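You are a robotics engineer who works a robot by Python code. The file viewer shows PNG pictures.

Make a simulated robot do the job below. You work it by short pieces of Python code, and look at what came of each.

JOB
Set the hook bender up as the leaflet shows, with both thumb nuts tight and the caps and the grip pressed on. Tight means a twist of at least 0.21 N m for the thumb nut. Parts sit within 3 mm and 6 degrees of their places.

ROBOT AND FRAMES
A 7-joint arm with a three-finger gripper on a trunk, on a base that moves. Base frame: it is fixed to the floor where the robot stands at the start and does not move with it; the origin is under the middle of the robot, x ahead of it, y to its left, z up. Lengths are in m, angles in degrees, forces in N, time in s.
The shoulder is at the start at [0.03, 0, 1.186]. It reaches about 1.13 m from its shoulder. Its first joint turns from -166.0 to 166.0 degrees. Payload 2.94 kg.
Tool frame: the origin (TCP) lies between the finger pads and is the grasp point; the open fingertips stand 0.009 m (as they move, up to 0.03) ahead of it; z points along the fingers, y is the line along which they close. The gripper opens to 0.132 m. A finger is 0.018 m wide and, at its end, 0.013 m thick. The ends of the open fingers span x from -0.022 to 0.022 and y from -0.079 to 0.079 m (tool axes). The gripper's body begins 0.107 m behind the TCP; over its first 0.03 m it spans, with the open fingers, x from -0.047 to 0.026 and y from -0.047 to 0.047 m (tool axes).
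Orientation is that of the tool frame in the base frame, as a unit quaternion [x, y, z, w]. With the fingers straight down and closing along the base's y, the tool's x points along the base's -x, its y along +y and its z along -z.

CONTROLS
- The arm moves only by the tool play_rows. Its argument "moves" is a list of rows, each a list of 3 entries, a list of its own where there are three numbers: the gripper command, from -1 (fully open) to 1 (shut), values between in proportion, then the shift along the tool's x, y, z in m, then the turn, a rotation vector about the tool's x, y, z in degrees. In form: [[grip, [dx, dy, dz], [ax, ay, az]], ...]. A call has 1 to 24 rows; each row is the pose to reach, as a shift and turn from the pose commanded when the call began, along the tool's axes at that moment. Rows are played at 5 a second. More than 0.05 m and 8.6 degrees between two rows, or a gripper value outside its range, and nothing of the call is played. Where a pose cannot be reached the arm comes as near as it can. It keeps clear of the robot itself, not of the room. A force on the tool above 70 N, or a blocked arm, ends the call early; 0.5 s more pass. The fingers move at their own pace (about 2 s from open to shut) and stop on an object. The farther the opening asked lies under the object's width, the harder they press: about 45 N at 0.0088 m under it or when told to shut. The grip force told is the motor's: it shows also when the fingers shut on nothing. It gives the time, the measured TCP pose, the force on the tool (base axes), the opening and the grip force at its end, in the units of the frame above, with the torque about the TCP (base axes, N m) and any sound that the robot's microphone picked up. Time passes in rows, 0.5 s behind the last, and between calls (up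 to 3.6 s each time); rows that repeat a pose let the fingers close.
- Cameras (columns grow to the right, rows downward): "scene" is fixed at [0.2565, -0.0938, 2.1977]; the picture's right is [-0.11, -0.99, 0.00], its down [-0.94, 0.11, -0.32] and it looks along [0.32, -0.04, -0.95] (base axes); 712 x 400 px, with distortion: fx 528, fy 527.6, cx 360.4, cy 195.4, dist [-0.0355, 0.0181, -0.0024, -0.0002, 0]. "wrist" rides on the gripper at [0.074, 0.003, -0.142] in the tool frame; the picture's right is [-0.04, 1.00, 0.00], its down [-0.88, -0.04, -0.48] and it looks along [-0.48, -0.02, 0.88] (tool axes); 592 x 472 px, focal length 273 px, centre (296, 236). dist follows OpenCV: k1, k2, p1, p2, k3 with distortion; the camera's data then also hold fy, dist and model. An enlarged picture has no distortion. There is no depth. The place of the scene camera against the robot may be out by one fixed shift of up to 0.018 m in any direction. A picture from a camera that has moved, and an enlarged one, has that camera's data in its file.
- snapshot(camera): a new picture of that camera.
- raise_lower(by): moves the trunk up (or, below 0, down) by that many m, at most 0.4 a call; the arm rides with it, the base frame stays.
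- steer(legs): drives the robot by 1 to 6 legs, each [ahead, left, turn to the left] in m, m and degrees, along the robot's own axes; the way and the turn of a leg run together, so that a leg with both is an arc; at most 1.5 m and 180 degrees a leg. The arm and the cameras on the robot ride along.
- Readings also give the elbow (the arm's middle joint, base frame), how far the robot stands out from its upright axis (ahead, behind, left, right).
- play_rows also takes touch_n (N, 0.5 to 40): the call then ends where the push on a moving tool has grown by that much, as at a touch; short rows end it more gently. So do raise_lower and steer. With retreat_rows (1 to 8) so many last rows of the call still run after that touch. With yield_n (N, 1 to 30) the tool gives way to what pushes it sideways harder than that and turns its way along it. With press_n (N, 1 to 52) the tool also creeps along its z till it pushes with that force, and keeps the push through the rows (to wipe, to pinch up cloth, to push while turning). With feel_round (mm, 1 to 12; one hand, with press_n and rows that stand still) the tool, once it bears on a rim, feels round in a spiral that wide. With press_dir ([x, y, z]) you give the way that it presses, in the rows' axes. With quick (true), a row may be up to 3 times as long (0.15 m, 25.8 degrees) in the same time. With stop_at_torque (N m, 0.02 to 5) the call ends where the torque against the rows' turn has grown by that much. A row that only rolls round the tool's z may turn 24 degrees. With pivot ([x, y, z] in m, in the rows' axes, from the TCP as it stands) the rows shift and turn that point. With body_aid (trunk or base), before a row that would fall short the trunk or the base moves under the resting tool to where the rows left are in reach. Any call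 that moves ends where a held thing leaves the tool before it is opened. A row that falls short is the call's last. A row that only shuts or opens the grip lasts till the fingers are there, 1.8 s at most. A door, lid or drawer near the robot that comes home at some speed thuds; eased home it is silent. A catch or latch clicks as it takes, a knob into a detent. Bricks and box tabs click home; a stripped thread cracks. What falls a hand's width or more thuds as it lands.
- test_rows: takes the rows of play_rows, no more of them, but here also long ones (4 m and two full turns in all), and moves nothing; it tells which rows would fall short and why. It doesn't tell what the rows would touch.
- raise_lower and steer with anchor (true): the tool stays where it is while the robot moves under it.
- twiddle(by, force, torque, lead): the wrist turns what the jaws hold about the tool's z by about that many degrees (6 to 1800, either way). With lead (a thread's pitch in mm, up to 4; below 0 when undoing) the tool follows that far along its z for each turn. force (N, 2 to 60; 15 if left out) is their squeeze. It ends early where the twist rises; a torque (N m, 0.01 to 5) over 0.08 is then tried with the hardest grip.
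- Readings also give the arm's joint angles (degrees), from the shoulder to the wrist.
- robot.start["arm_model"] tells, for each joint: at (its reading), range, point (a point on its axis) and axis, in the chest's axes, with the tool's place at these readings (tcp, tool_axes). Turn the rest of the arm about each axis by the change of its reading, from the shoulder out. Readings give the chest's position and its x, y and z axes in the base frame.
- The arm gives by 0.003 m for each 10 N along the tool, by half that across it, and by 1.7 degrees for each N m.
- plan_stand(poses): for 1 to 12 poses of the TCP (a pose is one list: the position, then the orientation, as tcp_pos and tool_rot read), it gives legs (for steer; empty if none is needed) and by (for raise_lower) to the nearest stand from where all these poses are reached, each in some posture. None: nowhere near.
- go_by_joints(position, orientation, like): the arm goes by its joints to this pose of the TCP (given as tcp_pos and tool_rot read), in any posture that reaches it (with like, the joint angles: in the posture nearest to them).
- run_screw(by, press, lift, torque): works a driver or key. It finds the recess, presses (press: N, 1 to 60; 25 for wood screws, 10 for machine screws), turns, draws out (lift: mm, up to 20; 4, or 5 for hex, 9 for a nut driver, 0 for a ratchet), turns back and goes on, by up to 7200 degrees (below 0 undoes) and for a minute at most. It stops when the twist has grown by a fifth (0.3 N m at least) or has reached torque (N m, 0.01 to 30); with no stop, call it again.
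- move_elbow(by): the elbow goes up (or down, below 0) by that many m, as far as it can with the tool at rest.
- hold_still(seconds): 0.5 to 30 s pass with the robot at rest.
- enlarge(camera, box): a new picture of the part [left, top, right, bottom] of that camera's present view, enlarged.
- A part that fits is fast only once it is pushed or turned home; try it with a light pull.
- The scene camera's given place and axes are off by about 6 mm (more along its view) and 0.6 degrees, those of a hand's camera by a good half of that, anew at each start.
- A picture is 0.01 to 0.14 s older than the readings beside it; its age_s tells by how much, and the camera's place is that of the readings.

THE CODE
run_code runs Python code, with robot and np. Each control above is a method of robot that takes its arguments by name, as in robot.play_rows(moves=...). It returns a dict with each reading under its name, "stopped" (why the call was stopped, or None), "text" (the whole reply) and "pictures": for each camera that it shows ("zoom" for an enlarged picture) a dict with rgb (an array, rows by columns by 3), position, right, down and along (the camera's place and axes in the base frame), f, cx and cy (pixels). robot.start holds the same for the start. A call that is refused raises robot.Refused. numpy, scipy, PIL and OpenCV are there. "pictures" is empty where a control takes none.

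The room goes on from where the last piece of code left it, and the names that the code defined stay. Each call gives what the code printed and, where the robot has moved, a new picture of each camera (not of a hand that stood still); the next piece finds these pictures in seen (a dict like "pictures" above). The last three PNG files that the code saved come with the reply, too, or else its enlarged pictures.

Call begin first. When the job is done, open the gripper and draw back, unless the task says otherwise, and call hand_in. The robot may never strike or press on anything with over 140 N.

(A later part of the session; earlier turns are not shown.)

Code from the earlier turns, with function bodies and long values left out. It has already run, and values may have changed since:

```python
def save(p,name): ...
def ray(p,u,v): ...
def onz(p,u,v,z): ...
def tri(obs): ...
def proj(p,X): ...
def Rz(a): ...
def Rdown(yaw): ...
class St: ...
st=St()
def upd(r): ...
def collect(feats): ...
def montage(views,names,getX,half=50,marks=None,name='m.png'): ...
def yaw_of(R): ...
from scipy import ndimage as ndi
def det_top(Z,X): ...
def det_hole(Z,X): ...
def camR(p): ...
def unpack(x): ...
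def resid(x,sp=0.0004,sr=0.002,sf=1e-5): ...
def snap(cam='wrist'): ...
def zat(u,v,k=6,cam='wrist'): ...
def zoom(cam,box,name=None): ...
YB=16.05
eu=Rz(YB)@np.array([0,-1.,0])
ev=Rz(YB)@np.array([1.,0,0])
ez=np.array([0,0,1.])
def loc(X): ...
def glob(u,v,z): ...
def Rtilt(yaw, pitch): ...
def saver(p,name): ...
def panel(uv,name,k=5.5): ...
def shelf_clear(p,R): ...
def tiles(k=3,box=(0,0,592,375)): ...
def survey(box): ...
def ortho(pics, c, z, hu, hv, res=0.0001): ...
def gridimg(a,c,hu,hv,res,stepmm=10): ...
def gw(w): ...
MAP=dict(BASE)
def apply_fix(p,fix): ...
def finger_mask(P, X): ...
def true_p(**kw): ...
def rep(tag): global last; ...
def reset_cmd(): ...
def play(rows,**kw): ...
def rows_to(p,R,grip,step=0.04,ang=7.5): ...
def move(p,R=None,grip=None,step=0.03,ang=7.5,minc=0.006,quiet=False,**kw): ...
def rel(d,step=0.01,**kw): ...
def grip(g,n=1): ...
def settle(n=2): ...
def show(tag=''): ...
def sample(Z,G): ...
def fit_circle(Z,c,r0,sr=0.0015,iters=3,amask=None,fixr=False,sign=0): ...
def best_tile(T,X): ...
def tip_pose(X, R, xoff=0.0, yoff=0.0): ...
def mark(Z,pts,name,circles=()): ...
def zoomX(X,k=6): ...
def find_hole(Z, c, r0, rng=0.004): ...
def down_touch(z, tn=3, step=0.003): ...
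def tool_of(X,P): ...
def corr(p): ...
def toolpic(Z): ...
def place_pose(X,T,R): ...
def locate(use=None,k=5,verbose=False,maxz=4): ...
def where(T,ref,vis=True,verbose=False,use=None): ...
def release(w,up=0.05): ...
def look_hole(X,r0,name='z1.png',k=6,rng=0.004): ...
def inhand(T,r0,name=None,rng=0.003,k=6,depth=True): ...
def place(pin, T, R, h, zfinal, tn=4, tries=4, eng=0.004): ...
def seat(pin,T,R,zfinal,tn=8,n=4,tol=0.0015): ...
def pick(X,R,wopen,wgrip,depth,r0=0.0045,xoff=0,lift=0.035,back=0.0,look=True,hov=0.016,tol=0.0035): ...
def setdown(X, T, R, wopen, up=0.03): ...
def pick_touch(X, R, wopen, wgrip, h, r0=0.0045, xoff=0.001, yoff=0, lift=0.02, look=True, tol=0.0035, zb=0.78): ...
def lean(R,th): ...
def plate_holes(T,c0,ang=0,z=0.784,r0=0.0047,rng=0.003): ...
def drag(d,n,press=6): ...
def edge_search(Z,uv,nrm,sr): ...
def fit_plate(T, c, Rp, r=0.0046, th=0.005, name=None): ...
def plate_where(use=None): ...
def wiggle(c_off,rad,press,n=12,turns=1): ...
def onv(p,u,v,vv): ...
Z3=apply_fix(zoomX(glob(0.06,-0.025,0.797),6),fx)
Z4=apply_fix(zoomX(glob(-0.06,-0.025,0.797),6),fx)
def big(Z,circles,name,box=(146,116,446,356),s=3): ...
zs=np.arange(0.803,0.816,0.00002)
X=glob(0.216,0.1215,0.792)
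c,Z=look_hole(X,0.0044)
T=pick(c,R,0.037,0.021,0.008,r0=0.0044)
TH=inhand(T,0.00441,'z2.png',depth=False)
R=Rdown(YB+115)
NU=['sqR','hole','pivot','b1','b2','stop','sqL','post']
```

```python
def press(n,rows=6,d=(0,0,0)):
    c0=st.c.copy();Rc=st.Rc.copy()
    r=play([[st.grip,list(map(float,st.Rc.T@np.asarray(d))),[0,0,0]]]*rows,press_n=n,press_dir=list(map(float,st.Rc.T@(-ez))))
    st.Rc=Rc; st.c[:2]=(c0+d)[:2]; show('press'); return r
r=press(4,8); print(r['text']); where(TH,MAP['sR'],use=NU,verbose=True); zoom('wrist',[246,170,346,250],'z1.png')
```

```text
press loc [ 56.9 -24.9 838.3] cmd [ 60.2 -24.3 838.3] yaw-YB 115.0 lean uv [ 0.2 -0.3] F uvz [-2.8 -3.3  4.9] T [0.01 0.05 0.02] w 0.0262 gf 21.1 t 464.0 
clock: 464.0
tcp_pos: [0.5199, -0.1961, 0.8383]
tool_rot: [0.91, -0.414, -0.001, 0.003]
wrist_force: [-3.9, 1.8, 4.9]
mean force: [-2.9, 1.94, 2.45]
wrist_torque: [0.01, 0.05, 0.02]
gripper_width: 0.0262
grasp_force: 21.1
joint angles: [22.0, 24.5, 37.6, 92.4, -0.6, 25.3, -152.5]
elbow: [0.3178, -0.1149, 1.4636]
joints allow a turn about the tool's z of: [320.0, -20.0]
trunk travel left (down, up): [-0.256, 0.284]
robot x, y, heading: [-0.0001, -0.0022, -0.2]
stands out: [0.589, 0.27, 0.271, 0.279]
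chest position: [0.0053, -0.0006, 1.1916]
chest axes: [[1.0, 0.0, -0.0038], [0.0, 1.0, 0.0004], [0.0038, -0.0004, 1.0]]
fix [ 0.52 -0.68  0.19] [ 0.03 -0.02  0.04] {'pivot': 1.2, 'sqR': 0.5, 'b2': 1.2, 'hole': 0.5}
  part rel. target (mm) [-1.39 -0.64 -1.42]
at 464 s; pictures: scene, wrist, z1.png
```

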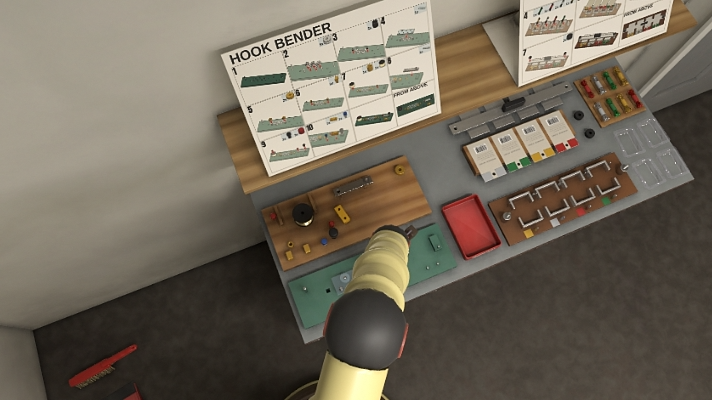

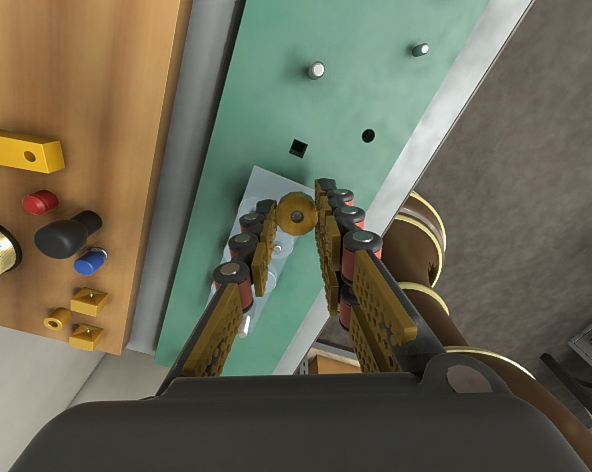

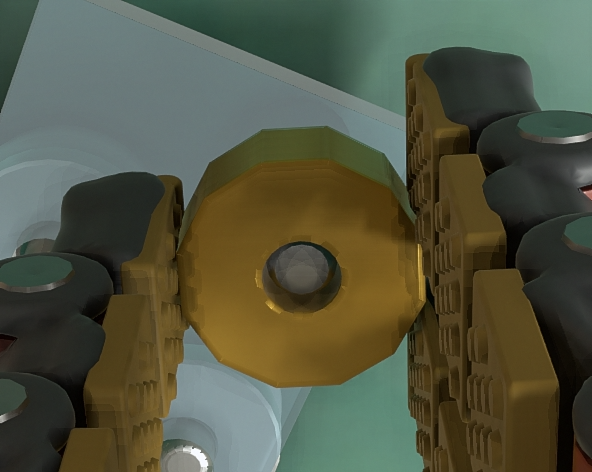

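```python
settle(3); show()
P=locate(use=NU,verbose=True); fx=st.fix
Z=apply_fix(zoomX(st.p+st.R@TH),fx); Xn=Z['tcp']+Z['Rt']@TH
c,r,q=fit_circle(Z,Xn,0.0044,sr=0.0006); print('nut hole',loc(c)*1000,r,q)
big(Z,[(MAP['sR'],0.0029,'red'),(c,r,'cyan'),(c,0.01375,'cyan'),(c-ez*0.012,0.01375,'yellow')],'z1.png',box=(146,76,446,376))
Z2=apply_fix(zoomX(glob(0.09,-0.02,0.79),3),fx); mark(Z2,[MAP[n] for n in MAP],'z2.png')
```

```text
loc [ 56.9 -24.9 838.3] cmd [ 60.2 -24.3 838.3] yaw-YB 115.0 lean uv [ 0.2 -0.3] F uvz [-2.5 -4.   5.7] T [0.03 0.05 0.01] w 0.0262 gf 20.2 t 464.7 
fix [ 0.55 -0.68  0.18] [ 0.03 -0.02  0.04] {'pivot': 1.4, 'sqR': 0.5, 'b2': 1.2, 'hole': 0.5}
nut hole [ 58.4748 -25.7399 817.4901] 0.0044400218373297305 0.9444444444444444
at 465 s; pictures: scene, wrist, z1.png, z2.png
```

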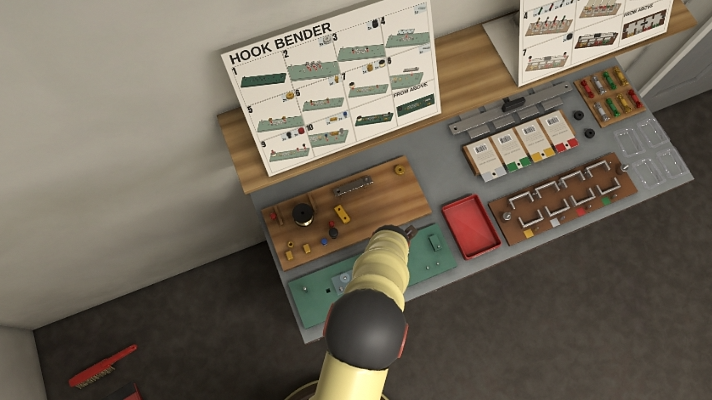

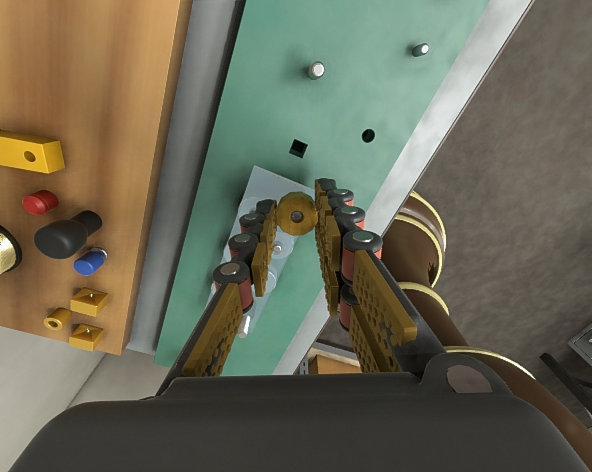

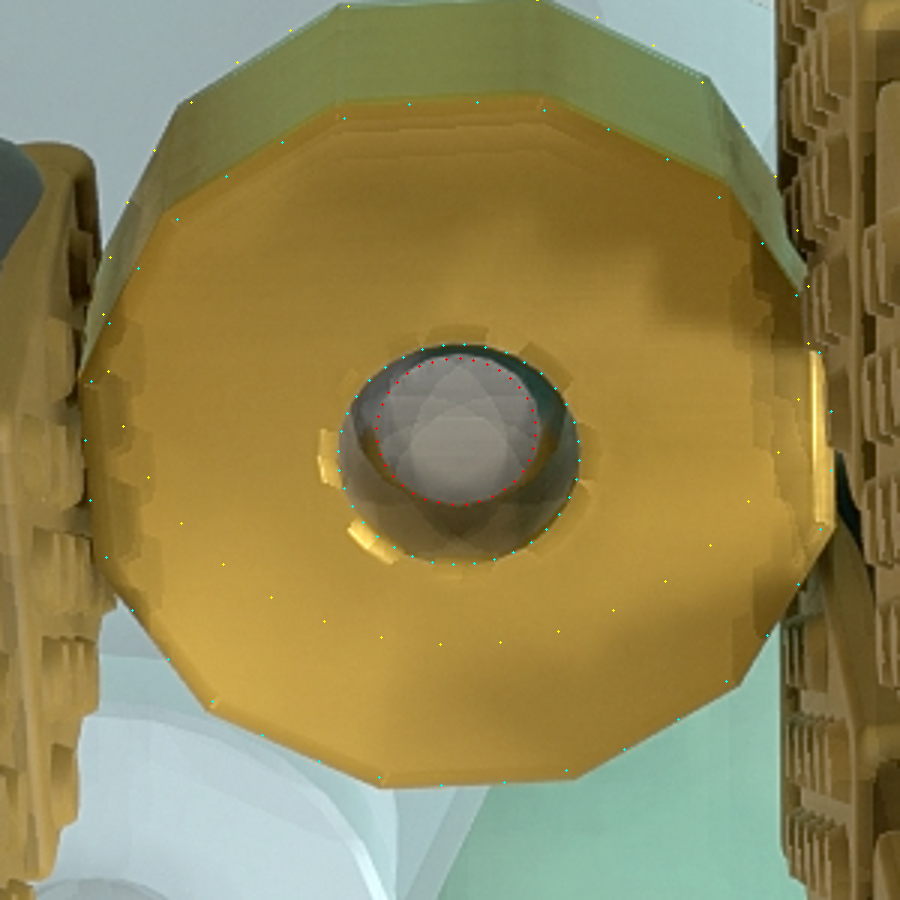

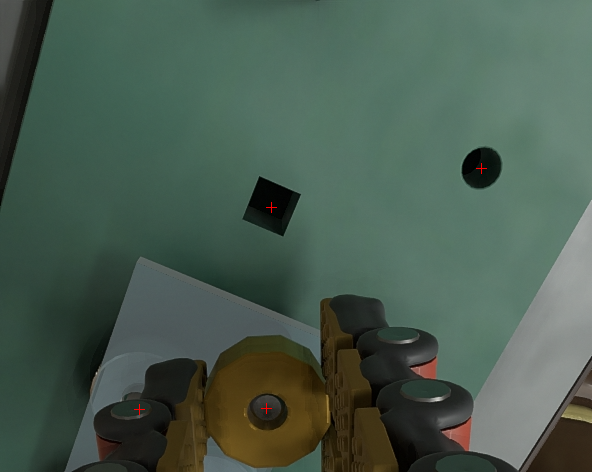

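```python
camT=tool_of(Z['position'],Z)
def alongray(T,z): return camT+(T-camT)*(z-camT[2])/(T[2]-camT[2])
TH=alongray(TH,0.0164); print(TH); where(TH,MAP['sR'],use=NU)
def screw(deg,axisXY,T,press_n=4,lead=0.00125,per=15,tq=0.12,**kw):
    # clockwise from above by deg, keeping the held part's centre on the axis
    n=int(np.ceil(abs(deg)/per)); rows=[]
    for i in range(n):
        a=deg*(i+1)/n; Rn=Rz(-a)@st.Rc; p=np.r_[axisXY[:2],0]-Rn@T; p[2]=st.c[2]-(0 if press_n else lead*a/360)
        rows.append([st.grip,list(map(float,st.Rc.T@(p-st.c))),list(map(float,st.Rc.T@(-ez)*a))])
    Rf=Rn;pf=p
    if press_n: kw['press_n']=press_n
    r=play(rows,stop_at_torque=tq,**kw)
    if not r['stopped']: st.Rc=Rf; st.c[:2]=pf[:2]
    show('screw'); return r
st.Rc=Rdown(YB+115)
r=screw(300,MAP['sR'],TH); print(r['text']); print((st.p+st.R@TH)[2])
```

```text
[0.0012 0.0006 0.0164]
  part rel. target (mm) [0.25 0.08 2.53]
screw loc [ 58.7 -26.1 837.1] cmd [ 59.2 -26.2 837.1] yaw-YB -185.6 lean uv [ 0.3 -0.1] F uvz [1.1 0.2 2.7] T [-0.01 -0.04  0.04] w 0.0262 gf 20.8 t 469.2 
clock: 469.2
tcp_pos: [0.5192, -0.1981, 0.8371]
tool_rot: [0.996, 0.091, 0.0, 0.003]
wrist_force: [0.5, -1.0, 2.7]
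wrist_torque: [-0.01, -0.04, 0.04]
gripper_width: 0.0262
grasp_force: 20.8
joint angles: [22.1, 23.5, 39.4, 91.5, -0.5, 25.3, 148.0]
elbow: [0.3151, -0.1136, 1.4641]
joints allow a turn about the tool's z of: [20.0, -320.0]
trunk travel left (down, up): [-0.256, 0.284]
robot x, y, heading: [-0.0001, -0.0022, -0.2]
stands out: [0.615, 0.27, 0.27, 0.27]
chest position: [0.0065, -0.0012, 1.1912]
chest axes: [[1.0, 0.0, -0.0045], [0.0, 1.0, 0.0008], [0.0045, -0.0008, 1.0]]
0.8207029682493536
at 469 s; pictures: scene, wrist, 961_zoom.png, 962_zoom.png, 963_zoom.png
```

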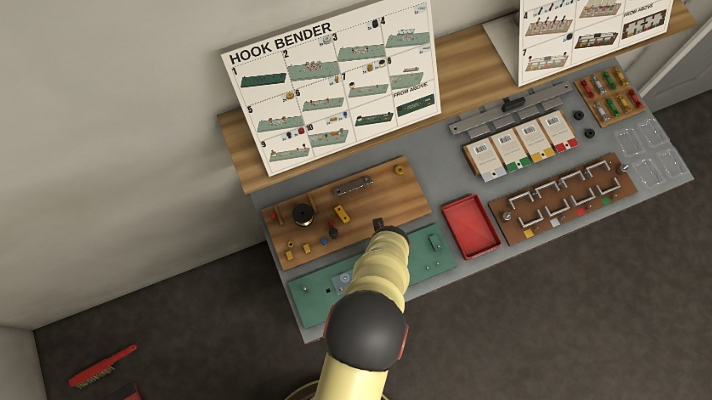

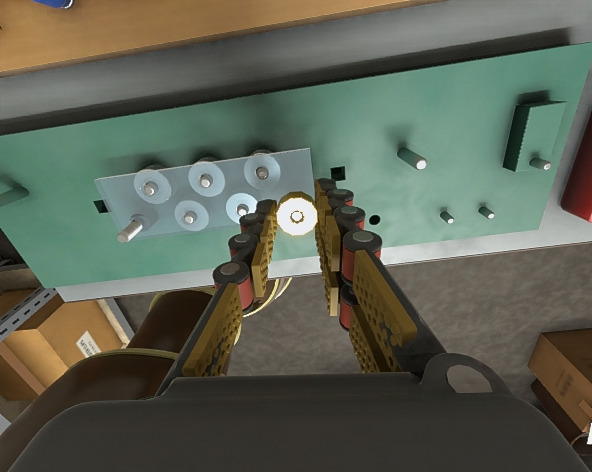

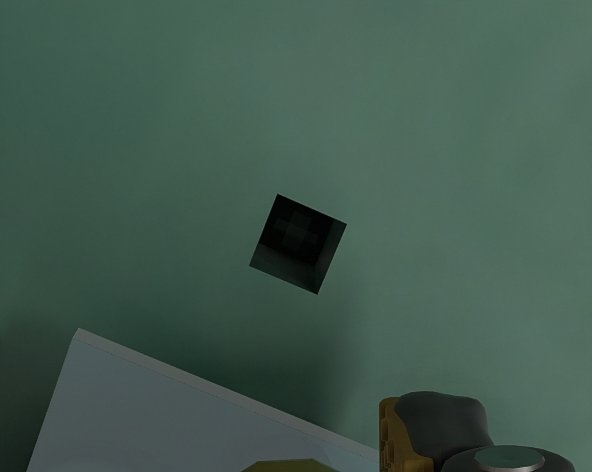

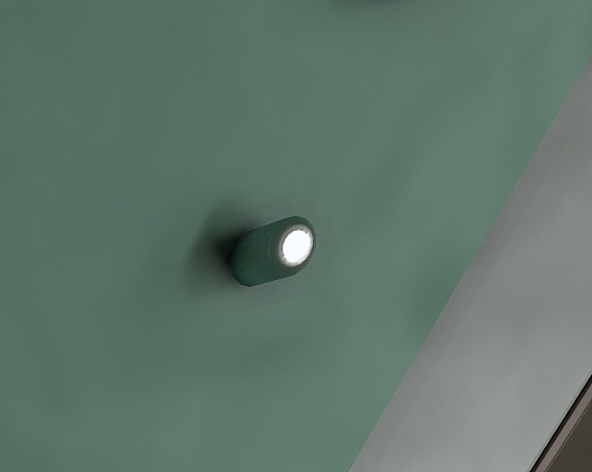

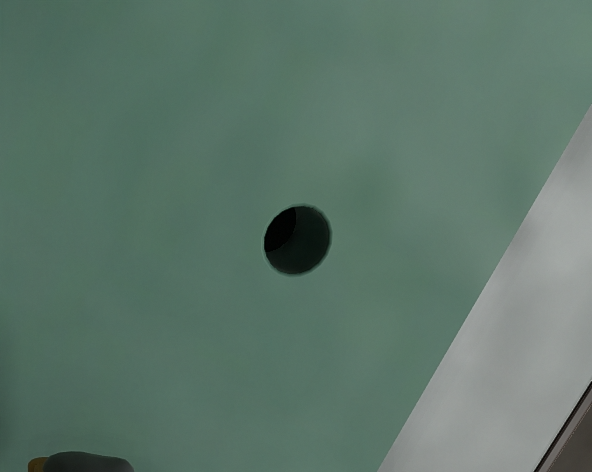

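```python
grip(gw(0.038)); settle(1)
move(np.r_[MAP['sR'][:2],0.8395],Rdown(YB-90)); move(np.r_[MAP['sR'][:2],0.8395],Rdown(YB+20)); show()
move(np.r_[MAP['sR'][:2],0.8405],Rdown(YB+20)); show()
r=upd(robot.twiddle(by=1800,force=15,torque=0.28,lead=1.25)); reset_cmd(); print(r['text']); show()
zoom('wrist',[246,170,346,250],'z1.png')
```

```text
loc [ 59.9 -25.3 838.7] cmd [ 59.9 -25.1 839.2] yaw-YB 20.0 lean uv [ 0.1 -0.6] F uvz [ 0.4  0.9 -0.2] T [-0.03  0.02  0.  ] w 0.0383 gf 0.1 t 477.0 
 loc [ 59.8 -24.8 838.6] cmd [ 59.9 -25.  840. ] yaw-YB 20.1 lean uv [ 0.2 -0.1] F uvz [-0.8 -0.5 -0.2] T [0.   0.   0.02] w 0.0383 gf 0.1 t 477.6 
clock: 538.2
tcp_pos: [0.5211, -0.1982, 0.8351]
tool_rot: [0.999, 0.044, -0.005, 0.003]
wrist_force: [0.0, 0.6, 0.8]
mean force: [0.23, -0.53, -0.17]
wrist_torque: [0.02, 0.02, 0.0]
gripper_width: 0.0399
grasp_force: 0.1
joint angles: [21.8, 22.5, 41.8, 89.4, -1.0, 26.4, 154.0]
elbow: [0.3125, -0.1145, 1.4596]
trunk travel left (down, up): [-0.256, 0.284]
robot x, y, heading: [-0.0001, -0.0022, -0.2]
stands out: [0.617, 0.27, 0.27, 0.27]
chest position: [0.0066, -0.0011, 1.1912]
chest axes: [[1.0, 0.0, -0.0046], [0.0, 1.0, 0.0007], [0.0046, -0.0007, 1.0]]
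fingers rolled: 1110.0
strokes: 7
 loc [ 59.3 -24.3 835.1] cmd [ 59.3 -24.3 835.1] yaw-YB -191.0 lean uv [ 0.2 -0.6] F uvz [-0.6  0.2  0.8] T [0.02 0.02 0.  ] w 0.0399 gf 0.1 t 538.2
at 538 s; pictures: scene, wrist, z1.png
```

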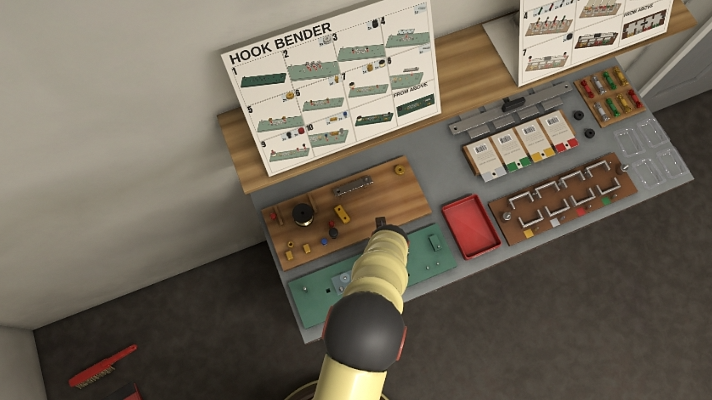

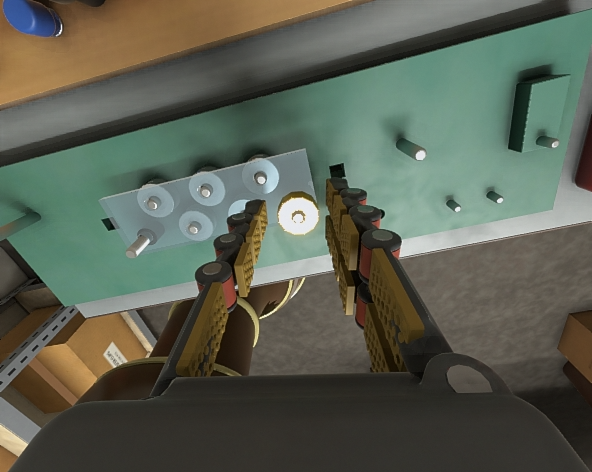

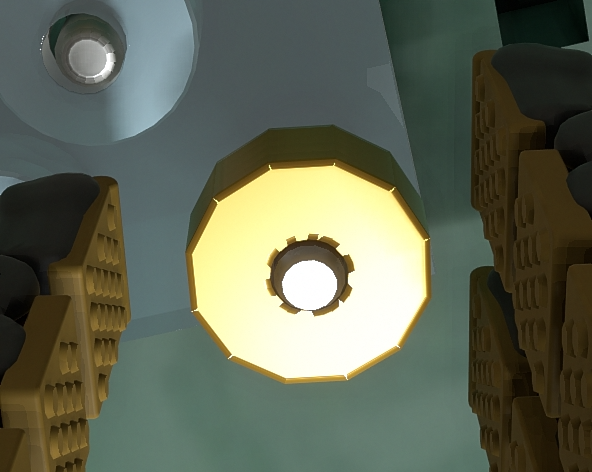

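```python
print({k:v for k,v in r.items() if k not in('text','pictures')})
move(np.r_[MAP['sR'][:2],0.8362],Rdown(YB-90)); move(np.r_[MAP['sR'][:2],0.8362],Rdown(YB+20)); show()
r=upd(robot.twiddle(by=720,force=15,torque=0.28,lead=1.25)); reset_cmd(); print(r['text']); show()
zoom('wrist',[246,170,346,250],'z1.png')
```

```text
{'stopped': None, 'clock': 538.2, 'tcp_pos': [0.5211, -0.1982, 0.8351], 'tool_rot': [0.999, 0.044, -0.005, 0.003], 'wrist_force': [0.0, 0.6, 0.8], 'mean force': [0.23, -0.53, -0.17], 'wrist_torque': [0.02, 0.02, 0.0], 'gripper_width': 0.0399, 'grasp_force': 0.1, 'joint angles': [21.8, 22.5, 41.8, 89.4, -1.0, 26.4, 154.0], 'elbow': [0.3125, -0.1145, 1.4596], 'trunk travel left (down, up)': [-0.256, 0.284], 'robot x, y, heading': [-0.0001, -0.0022, -0.2], 'stands out': [0.617, 0.27, 0.27, 0.27], 'chest position': [0.0066, -0.0011, 1.1912], 'chest axes': [[1.0, 0.0, -0.0046], [0.0, 1.0, 0.0007], [0.0046, -0.0007, 1.0]], 'fingers rolled': 1110.0, 'strokes': 7}
 loc [ 60.  -25.  835.1] cmd [ 59.9 -25.  835.8] yaw-YB 20.2 lean uv [-0.   0.1] F uvz [-1.   0.4 -0.8] T [ 0.01 -0.05  0.  ] w 0.0379 gf 0.0 t 544.8 
clock: 560.8
tcp_pos: [0.519, -0.1986, 0.8354]
tool_rot: [0.494, 0.87, 0.001, 0.0]
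wrist_force: [0.0, 0.7, 0.1]
mean force: [0.21, 0.56, -0.31]
wrist_torque: [0.03, 0.01, -0.01]
gripper_width: 0.0387
grasp_force: 0.1
joint angles: [22.2, 22.3, 42.0, 89.6, 0.1, 25.9, 37.0]
elbow: [0.3099, -0.1157, 1.4584]
trunk travel left (down, up): [-0.256, 0.284]
robot x, y, heading: [-0.0001, -0.0022, -0.2]
stands out: [0.583, 0.27, 0.27, 0.27]
chest position: [0.0066, -0.0011, 1.1912]
chest axes: [[1.0, 0.0, -0.0046], [0.0, 1.0, 0.0007], [0.0046, -0.0007, 1.0]]
fingers rolled: 129.0
strokes: 3
stopped: the twist at the wrist rose to the torque asked for
 loc [ 59.1 -26.5 835.4] cmd [ 59.1 -26.5 835.4] yaw-YB -75.2 lean uv [-0.1  0.1] F uvz [-0.7  0.2  0.1] T [ 0.03  0.01 -0.01] w 0.0387 gf 0.1 t 560.8 STOP the twist at the wrist rose to the torque asked for
at 561 s; pictures: scene, wrist, z1.png
```

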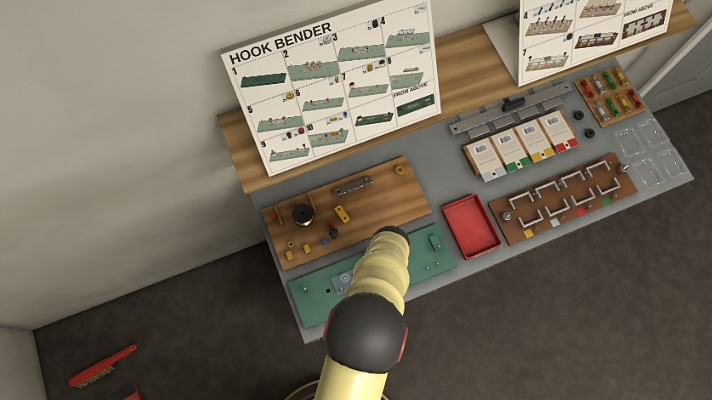

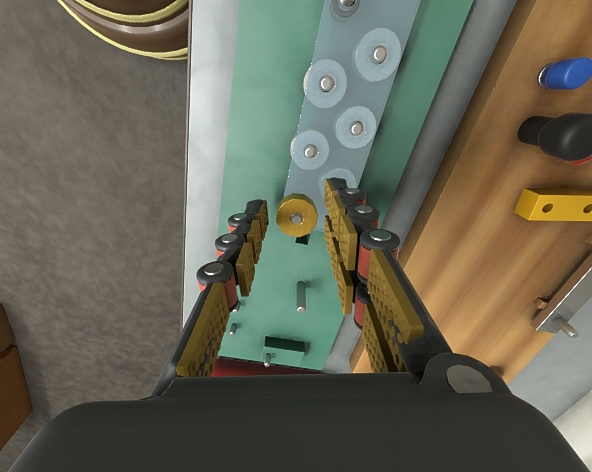

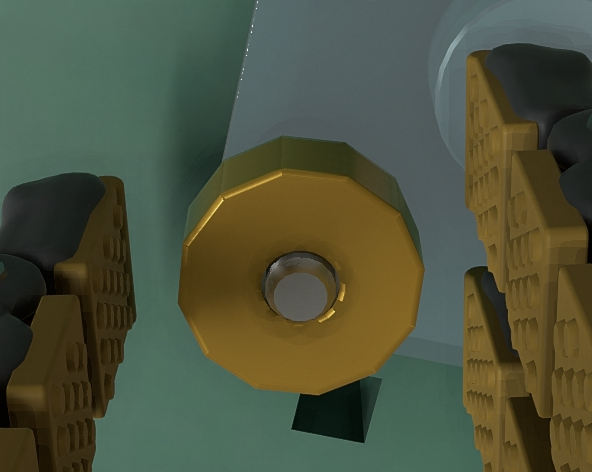

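```python
def meanT(n=6):
    Ts=[]
    for i in range(n): settle(1); Ts.append(st.T.copy())
    return np.mean(Ts,0)
def check_tight(goal=0.26,maxdeg=14,step=1.2):
    T0=meanT(6); grip(gw(0.016)); settle(3); T1=meanT(5); show('gripped'); print('Tz free %.3f gripped %.3f'%(T0[2],T1[2]))
    tot=0
    while tot<maxdeg:
        upd(robot.play_rows(moves=[[st.grip,[0,0,0],[0,0,step]]])); tot+=step
        t=meanT(4)[2]-T0[2]; print('turned %.1f  twist %.3f'%(tot,t),'F',st.F,'w',st.w,st.r['stopped'] or '')
        if t>goal: break
    reset_cmd(); return t
t=check_tight(); zoom('wrist',[246,170,346,250],'z1.png')
```

```text
gripped loc [ 59.2 -25.3 834.4] cmd [ 59.1 -26.5 835.4] yaw-YB -75.2 lean uv [-0.2  0. ] F uvz [ 0.5  0.1 -0.5] T [0.01 0.03 0.04] w 0.0257 gf 40.3 t 566.1 
Tz free -0.015 gripped 0.028
turned 1.2  twist 0.195 F [0.8 2.4 0.1] w 0.0257 
turned 2.4  twist 0.210 F [ 0.3  1.1 -0.2] w 0.0257 
turned 3.6  twist 0.292 F [ 1.1  1.7 -0.5] w 0.0257
at 571 s; pictures: scene, wrist, z1.png
```

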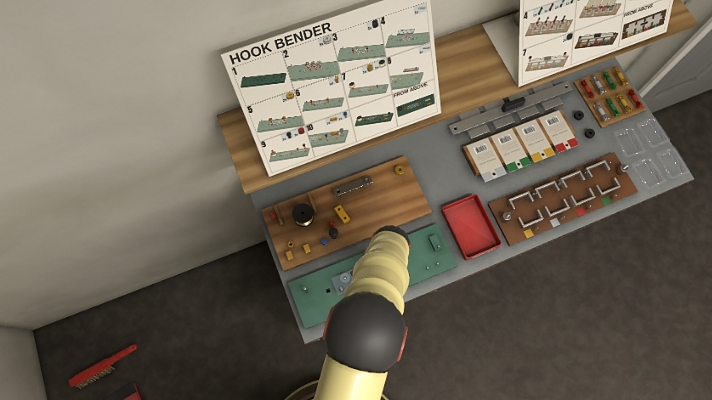

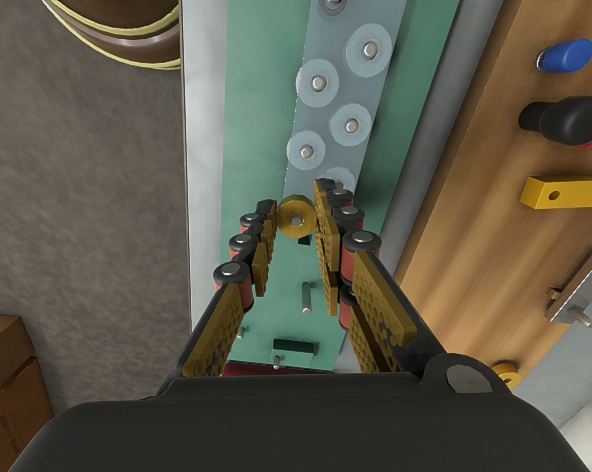

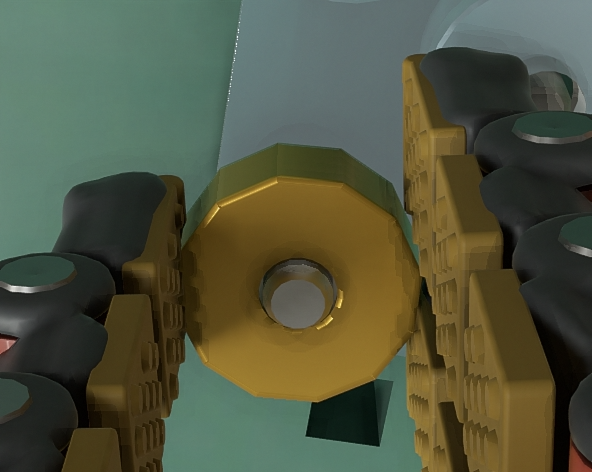

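```python
release(0.038,0.06)
R=Rtilt(YB,16.5); move(glob(0.14,0.04,0.90),Rdown(YB-20)); move(tip_pose(glob(0.2195,0.14,0.84),R),R,grip=gw(0.037)); 
move(tip_pose(glob(0.2195,0.212,0.82),R),R,step=0.015); show(); print(shelf_clear(st.p,st.R))
X=glob(0.2195,0.2285,0.796); c,Z=look_hole(X,0.00433)
T=pick_touch(c,R,0.037,0.021,0.016,r0=0.00433,lift=0.015); TH=inhand(T,0.00433,'z2.png',depth=False)
```

```text
loc [220.5 201.9 847.5] cmd [219.7 203.3 848.1] yaw-YB 0.0 lean uv [ 0.4 16.1] F uvz [-0.   0.2 -0.5] T [-0.01 -0.01  0.01] w 0.0375 gf 0.1 t 580.0 
0.026157790916671364
seen at [218.9 226.7 796. ] r 4.312 q 0.80
seen at [219.2 228.4 796. ] r 4.327 q 0.87
down loc [218.3 223.8 814.9] cmd [219.2 222.3 814.8] yaw-YB -0.2 lean uv [-0.1 16.3] F uvz [-0.2 -0.2  1.7] T [ 0.01 -0.01  0.  ] w 0.0375 gf 0.0 t 585.6 STOP stopped in row 13: the force on the tool changed by as much 
above expected by 0.1
gripped loc [218.6 223.3 814.6] cmd [219.2 222.3 814.8] yaw-YB -0.2 lean uv [-0.2 16.3] F uvz [-0.4  0.5  0.1] T [-0.01  0.02 -0.01] w 0.0282 gf 27.4 t 587.0 
lifted loc [218.9 224.  828.5] cmd [219.2 222.6 829.1] yaw-YB -0.2 lean uv [-0.2 16.3] F uvz [ 0.2  0.6 -0.6] T [-0.01  0.   -0.02] w 0.0282 gf 27.6 t 588.3 
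in hand [ 2.44  0.17 18.09] r 4.293 q 0.81
at 588 s; pictures: scene, wrist, z1.png, z2.png
```

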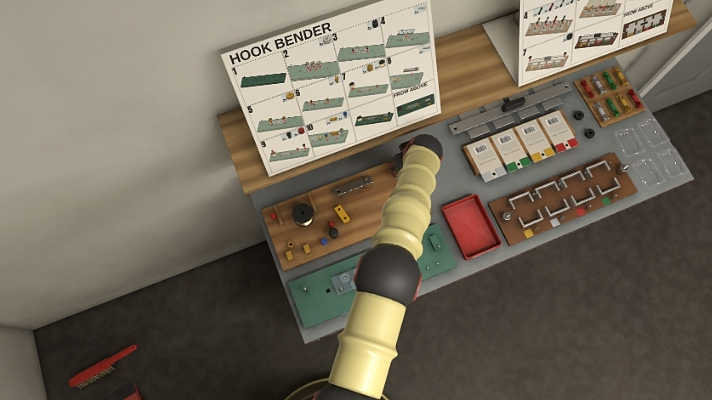

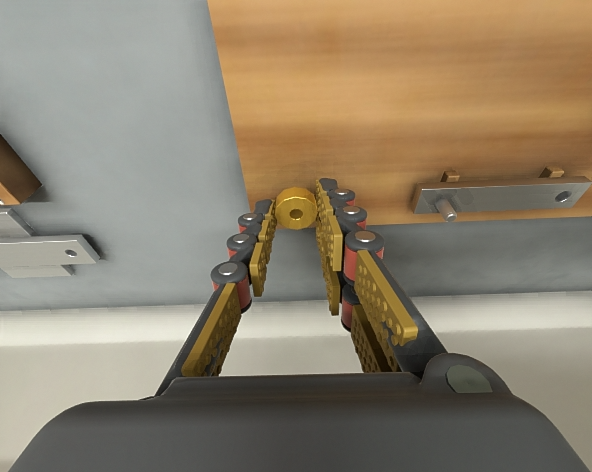

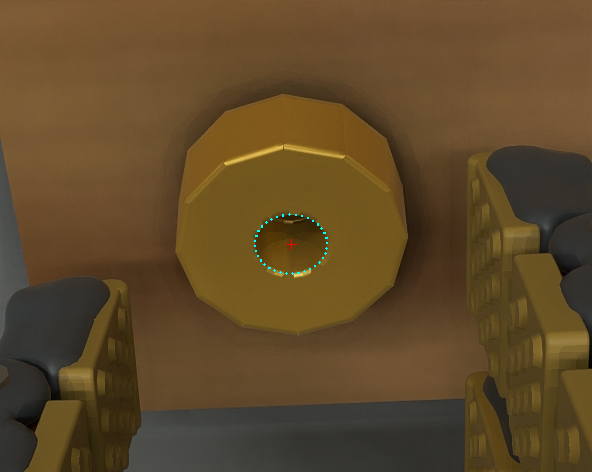

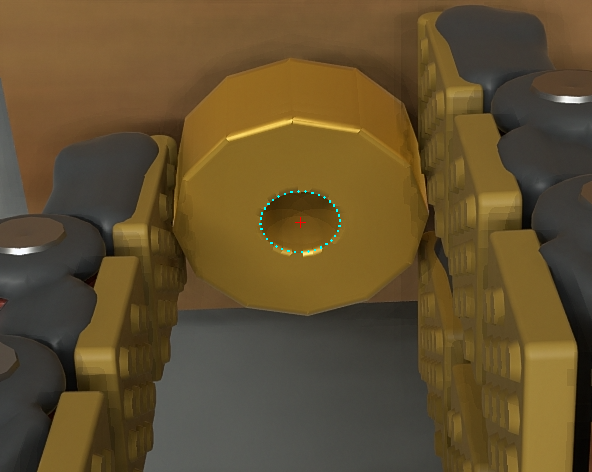

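```python
move(tip_pose(glob(0.17,0.13,0.82),R),R,step=0.015)
c=setdown(glob(0.135,0.115,0.796),TH,R,0.038); print(loc(c))
R=Rdown(YB+15); T=pick(np.r_[c[:2],0.796],R,0.037,0.021,0.011,r0=0.00433); TH=inhand(T,0.00433,'z2.png',depth=False)
NU=['sqR','hole','pivot','b1','b2','stop','post','sqL']
move(glob(0.05,0.05,0.89),R); R=Rdown(YB+115)
move(place_pose(MAP['sL']+[0,0,0.05],TH,R),R); move(place_pose(MAP['sL']+[0,0,0.028],TH,R),R,step=0.01); move(place_pose(MAP['sL']+[0,0,0.02],TH,R),R,step=0.005); show()
r=move(place_pose(MAP['sL']+[0,0,0.001],TH,R),R,step=0.0015,touch_n=3,quiet=True); show(); where(TH,MAP['sL'],vis=False); zoom('wrist',[246,170,346,250],'z1.png')
```

```text
set loc [135.3 112.9 814. ] cmd [135.2 112.3 814. ] yaw-YB 0.4 lean uv [-0.2 16.3] F uvz [ 0.3 -0.2  0.5] T [ 0.03 -0.03  0.02] w 0.0282 gf 28.0 t 594.7 STOP stopped in row 6: the force on the tool changed by as much a
[0.1351 0.1157 0.796 ]
seen at [135.1 115.9 796. ] r 4.332 q 0.99
down loc [135.1 116.  813.9] cmd [135.1 115.9 814.3] yaw-YB 14.8 lean uv [0.1 0.1] F uvz [0.2 0.  0.1] T [ 0.01  0.   -0.01] w 0.0365 gf 0.2 t 600.6 
gripped loc [135.3 116.1 813.8] cmd [135.1 115.9 814.3] yaw-YB 15.3 lean uv [0.  0.1] F uvz [-1.1 -0.4 -0.6] T [ 0.    0.   -0.02] w 0.0261 gf 21.3 t 602.1 
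lifted loc [135.4 115.7 848.3] cmd [135.2 115.9 849.1] yaw-YB 15.3 lean uv [0.  0.1] F uvz [ 0.4  0.5 -1.1] T [ 0.   -0.03 -0.01] w 0.0261 gf 21.0 t 603.4 
in hand [ 1.12  0.68 17.16] r 4.316 q 0.91
 loc [-60.4 -24.  855. ] cmd [-61.1 -24.8 855.7] yaw-YB 114.7 lean uv [-0.2 -0. ] F uvz [-0.5 -0.3  0.3] T [0.02 0.01 0.02] w 0.0261 gf 20.9 t 611.0 
 loc [-60.8 -24.6 840.1] cmd [-61.2 -24.8 840.1] yaw-YB 115.2 lean uv [-0.2  0.1] F uvz [ 0.8  0.3 -0.7] T [-0.02 -0.06  0.02] w 0.0261 gf 21.5 t 613.9 STOP stopped in row 12: the force on the tool changed by as much 
  part rel. target (mm) [0.07 0.55 3.67]
at 614 s; pictures: scene, wrist, z2.png, z1.png
```

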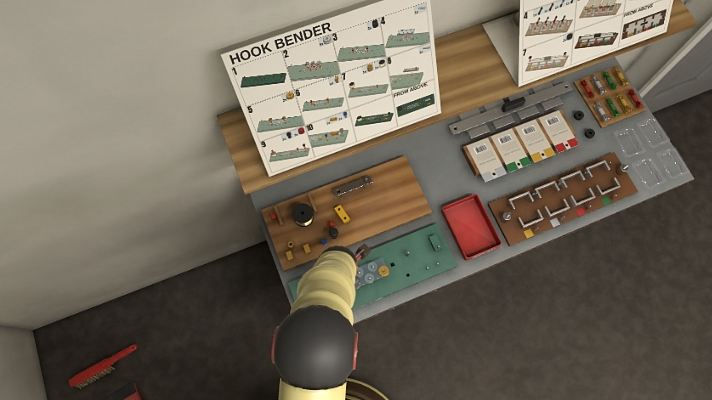

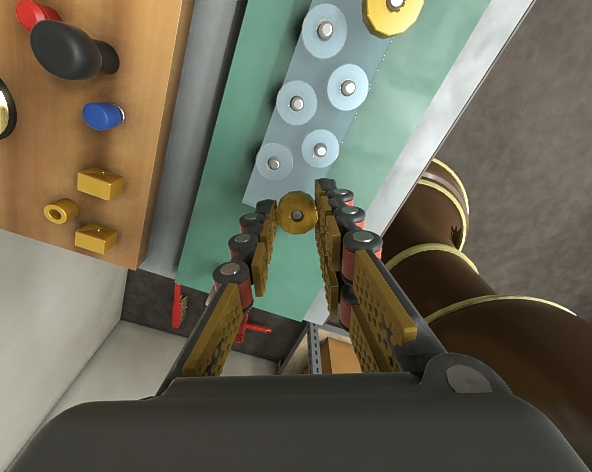

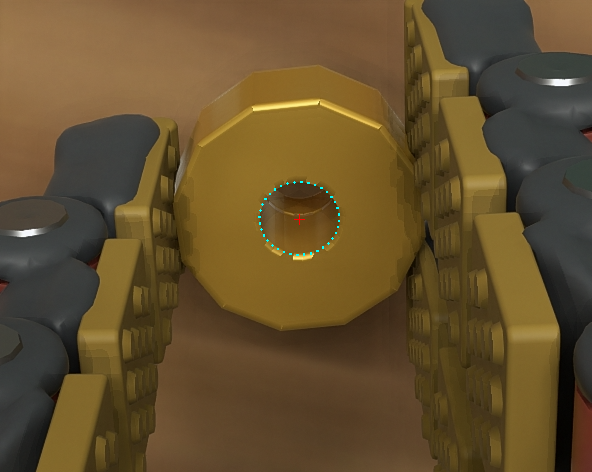

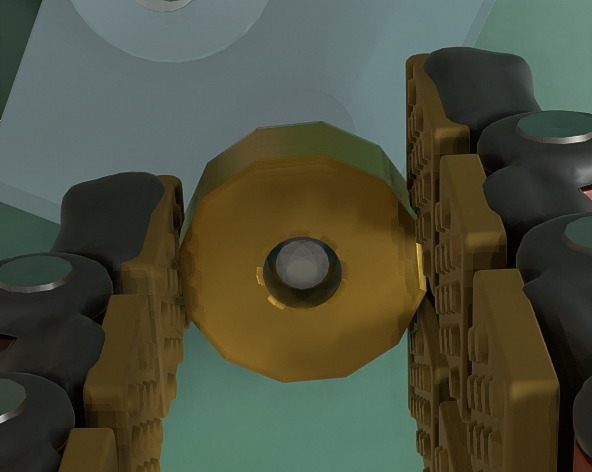

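```python
press(4,4); r=screw(300,MAP['sL'],TH); print((st.p+st.R@TH)[2])
assert not r['stopped']
grip(gw(0.038)); settle(1)
move(np.r_[MAP['sL'][:2],0.8395],Rdown(YB-90)); move(np.r_[MAP['sL'][:2],0.8395],Rdown(YB+20)); move(np.r_[MAP['sL'][:2],0.8405],Rdown(YB+20)); show()
r=upd(robot.twiddle(by=1800,force=15,torque=0.28,lead=1.25)); reset_cmd(); print(r['text'][-150:]); show()
zoom('wrist',[246,170,346,250],'z1.png')
```

```text
press loc [-60.7 -24.7 840.1] cmd [-61.2 -24.8 840.1] yaw-YB 115.2 lean uv [-0.2  0.1] F uvz [-1.5  2.1  2.4] T [ 0.04 -0.01  0.01] w 0.0261 gf 21.2 t 615.0 
screw loc [-61.2 -25.7 838.6] cmd [-60.7 -26.1 838.6] yaw-YB -185.1 lean uv [-0.1  0.1] F uvz [-1.8  2.6  1.5] T [-0.01 -0.1   0.03] w 0.0261 gf 21.2 t 619.7 
0.8214395211872806
 loc [-59.8 -25.3 838.7] cmd [-59.9 -25.1 840. ] yaw-YB 19.8 lean uv [0. 0.] F uvz [-0.2  0.4  0.1] T [-0.01  0.01  0.02] w 0.0388 gf 0.0 t 628.5 
est position: [0.0053, 0.0005, 1.1919]
chest axes: [[1.0, 0.0, -0.0043], [0.0, 1.0, -0.0002], [0.0043, 0.0002, 1.0]]
fingers rolled: 1100.0
strokes: 7
 loc [-61.8 -25.2 835.8] cmd [-61.8 -25.2 835.8] yaw-YB -180.6 lean uv [ 0.1 -0.1] F uvz [ 0.6  0.2 -0.2] T [-0.01 -0.01  0.  ] w 0.039 gf 0.1 t 688.7
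at 689 s; pictures: scene, wrist, z1.png
```

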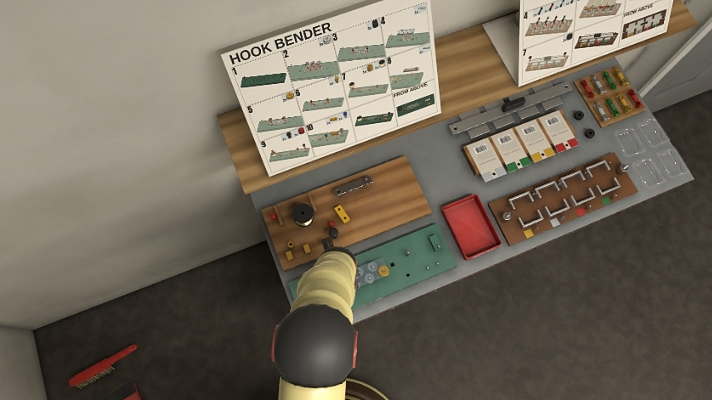

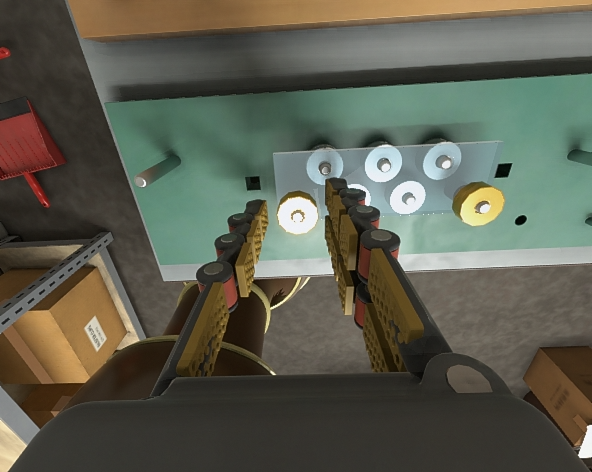

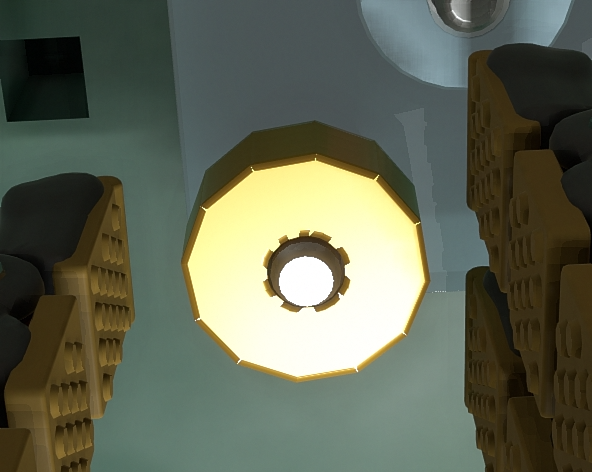

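```python
move(np.r_[MAP['sL'][:2],0.8362],Rdown(YB-90)); move(np.r_[MAP['sL'][:2],0.8362],Rdown(YB+20)); show()
r=upd(robot.twiddle(by=720,force=15,torque=0.28,lead=1.25)); reset_cmd(); print(r['text'][-130:]); show()
if r['stopped']: t=check_tight()
zoom('wrist',[246,170,346,250],'z1.png')
```

```text
loc [-59.9 -25.3 835.7] cmd [-59.9 -25.1 836. ] yaw-YB 20.2 lean uv [ 0.2 -0.2] F uvz [-1.1 -0.3  0.1] T [-0.01 -0.01 -0.01] w 0.0378 gf 0.1 t 695.1 
.0, -0.0002], [0.0044, 0.0002, 1.0]]
fingers rolled: 166.0
strokes: 3
stopped: the twist at the wrist rose to the torque asked for
 loc [-60.1 -25.4 835.6] cmd [-60.1 -25.4 835.6] yaw-YB -114.5 lean uv [-0.7  0.1] F uvz [-0.1  0.3 -0.2] T [-0.02 -0.01  0.01] w 0.0398 gf 0.0 t 712.9 STOP the twist at the wrist rose to the torque asked for
gripped loc [-60.5 -23.9 835.3] cmd [-60.1 -25.4 835.6] yaw-YB -114.3 lean uv [-0.4 -0. ] F uvz [0.1 2.6 0.6] T [ 0.02 -0.04  0.03] w 0.0258 gf 41.2 t 719.7 
Tz free -0.008 gripped 0.036
turned 1.2  twist 0.213 F [ 1.7 -0.3  2.2] w 0.0258 
turned 2.4  twist 0.208 F [-2.4 -1.2  1.9] w 0.0258 
turned 3.6  twist 0.211 F [ 0.3 -0.5  1.3] w 0.0258 
turned 4.8  twist 0.201 F [-0.6 -1.1  2.1] w 0.0258 
turned 6.0  twist 0.226 F [ 1.2 -0.9  1.6] w 0.0258 
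turned 7.2  twist 0.221 F [ 0.1 -0.5  1.5] w 0.0258 
turned 8.4  twist 0.251 F [0.9 1.1 0.6] w 0.0258 
turned 9.6  twist 0.248 F [1.7 1.3 0.8] w 0.0257 
turned 10.8  twist 0.206 F [1.  2.7 2.1] w 0.0257 
turned 12.0  twist 0.263 F [1.3 2.6 1.6] w 0.0257
at 737 s; pictures: scene, wrist, z1.png
```

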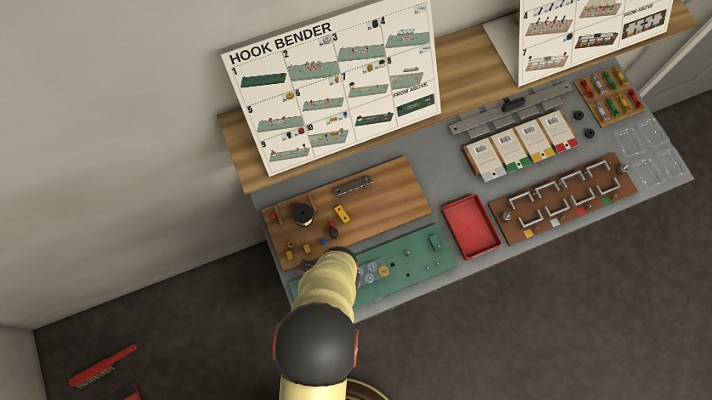

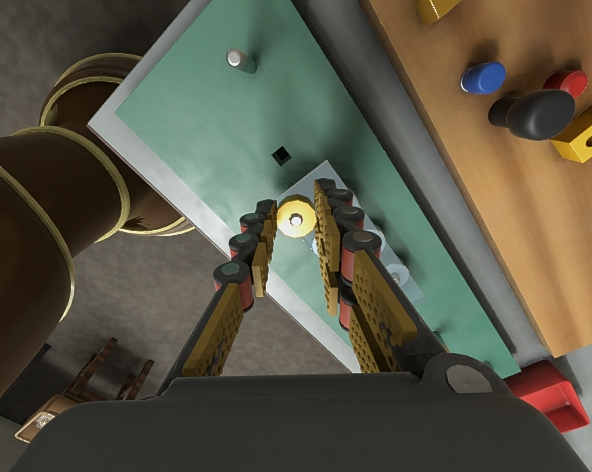

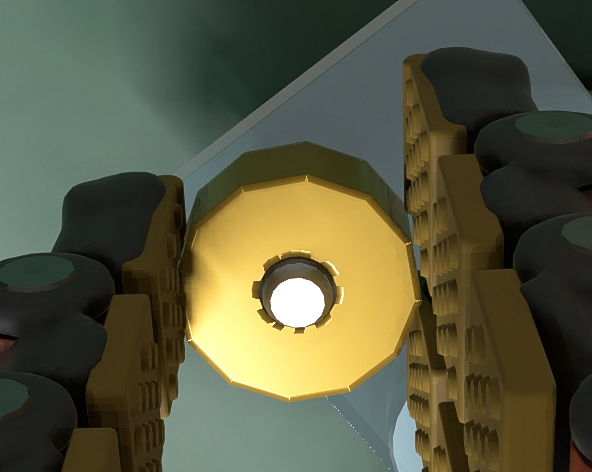

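```python
def nut_angle(axis,ztop=0.817):
    X=np.r_[axis[:2],ztop];Z=zoomX(X); c,r,q=find_hole(Z,X,0.00433,0.002)
    A=np.linspace(0,2*np.pi,180,endpoint=False); D=np.cos(A)[:,None]*eu+np.sin(A)[:,None]*ev
    cam=Z['position']-c; cam[2]=0; cam/=np.linalg.norm(cam); sel=(D@cam)<-0.55
    rs=np.arange(0.0130,0.0146,0.00002); I=sample(Z,c+D[sel][:,None,:]*rs[None,:,None])
    ch=(I[...,0]-I[...,2]); g=-ndi.gaussian_filter1d(ch,4,axis=1,order=1); rr=rs[g.argmax(1)]; a=A[sel]
    best=None
    for ph in np.arange(0,30,0.25):
        d=(np.degrees(a)-ph+15)%30-15; M=np.c_[1/np.cos(np.radians(d)),np.cos(a),np.sin(a)]
        x=np.linalg.lstsq(M,rr,rcond=None)[0]; e=np.mean(np.abs(M@x-rr))
        if best is None or e<best[0]: best=(e,ph)
    return best[1],round(best[0]*1000,3)
def tighten(axis,goal=0.31,maxdeg=45,step=3):
    tot=0;ts=[]
    print('start',nut_angle(axis),'yaw %.1f'%(yaw_of(st.R)-YB))
    while tot<maxdeg:
        upd(robot.play_rows(moves=[[st.grip,[0,0,0],[0,0,step/2]],[st.grip,[0,0,0],[0,0,step]]])); tot+=step
        t=meanT(8)[2]; ts.append(t); print('turned %.1f  twist %.3f'%(tot,t),'F',st.F,'nut',nut_angle(axis),st.r['stopped'] or '')
        if len(ts)>1 and min(ts[-2:])>goal-0.015 or t>goal+0.04: break
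    reset_cmd()
tighten(MAP['sL'])
```

```text
start (np.float64(2.0), np.float64(0.019)) yaw -126.2
turned 3.0  twist 0.207 F [1.8 2.9 1.6] nut (np.float64(28.75), np.float64(0.018)) 
turned 6.0  twist 0.214 F [ 0.5 -1.3  1.7] nut (np.float64(26.25), np.float64(0.019)) 
turned 9.0  twist 0.217 F [ 2.8 -0.9  1. ] nut (np.float64(24.25), np.float64(0.021)) 
turned 12.0  twist 0.261 F [ 2.4 -1.6  1.5] nut (np.float64(21.0), np.float64(0.023)) 
turned 15.0  twist 0.237 F [3.1 1.3 2.5] nut (np.float64(18.25), np.float64(0.02)) 
turned 18.0  twist 0.261 F [ 5.1 -0.7  1.1] nut (np.float64(15.0), np.float64(0.02)) 
turned 21.0  twist 0.260 F [ 2.9 -1.2  1.6] nut (np.float64(13.25), np.float64(0.02)) 
turned 24.0  twist 0.261 F [3.5 1.1 1.1] nut (np.float64(11.5), np.float64(0.025)) 
turned 27.0  twist 0.299 F [ 2.3 -1.   1.3] nut (np.float64(9.75), np.float64(0.025)) 
turned 30.0  twist 0.253 F [ 3.2 -1.2  1.5] nut (np.float64(7.75), np.float64(0.028)) 
turned 33.0  twist 0.300 F [ 1.  -1.5 -0.5] nut (np.float64(5.75), np.float64(0.023)) 
turned 36.0  twist 0.263 F [ 2.  -1.6  0.7] nut (np.float64(4.75), np.float64(0.025)) 
turned 39.0  twist 0.045 F [ 0.6 -2.6 -0.6] nut (np.float64(4.25), np.float64(0.027)) 
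turned 42.0  twist 0.193 F [-1.2 -3.4  0.9] nut (np.float64(3.5), np.float64(0.028)) 
turned 45.0  twist 0.215 F [ 1.4 -3.7  1. ] nut (np.float64(3.25), np.float64(0.028))
at 782 s; pictures: scene, wrist, 1278_zoom.png, 1289_zoom.png, 1300_zoom.png
```

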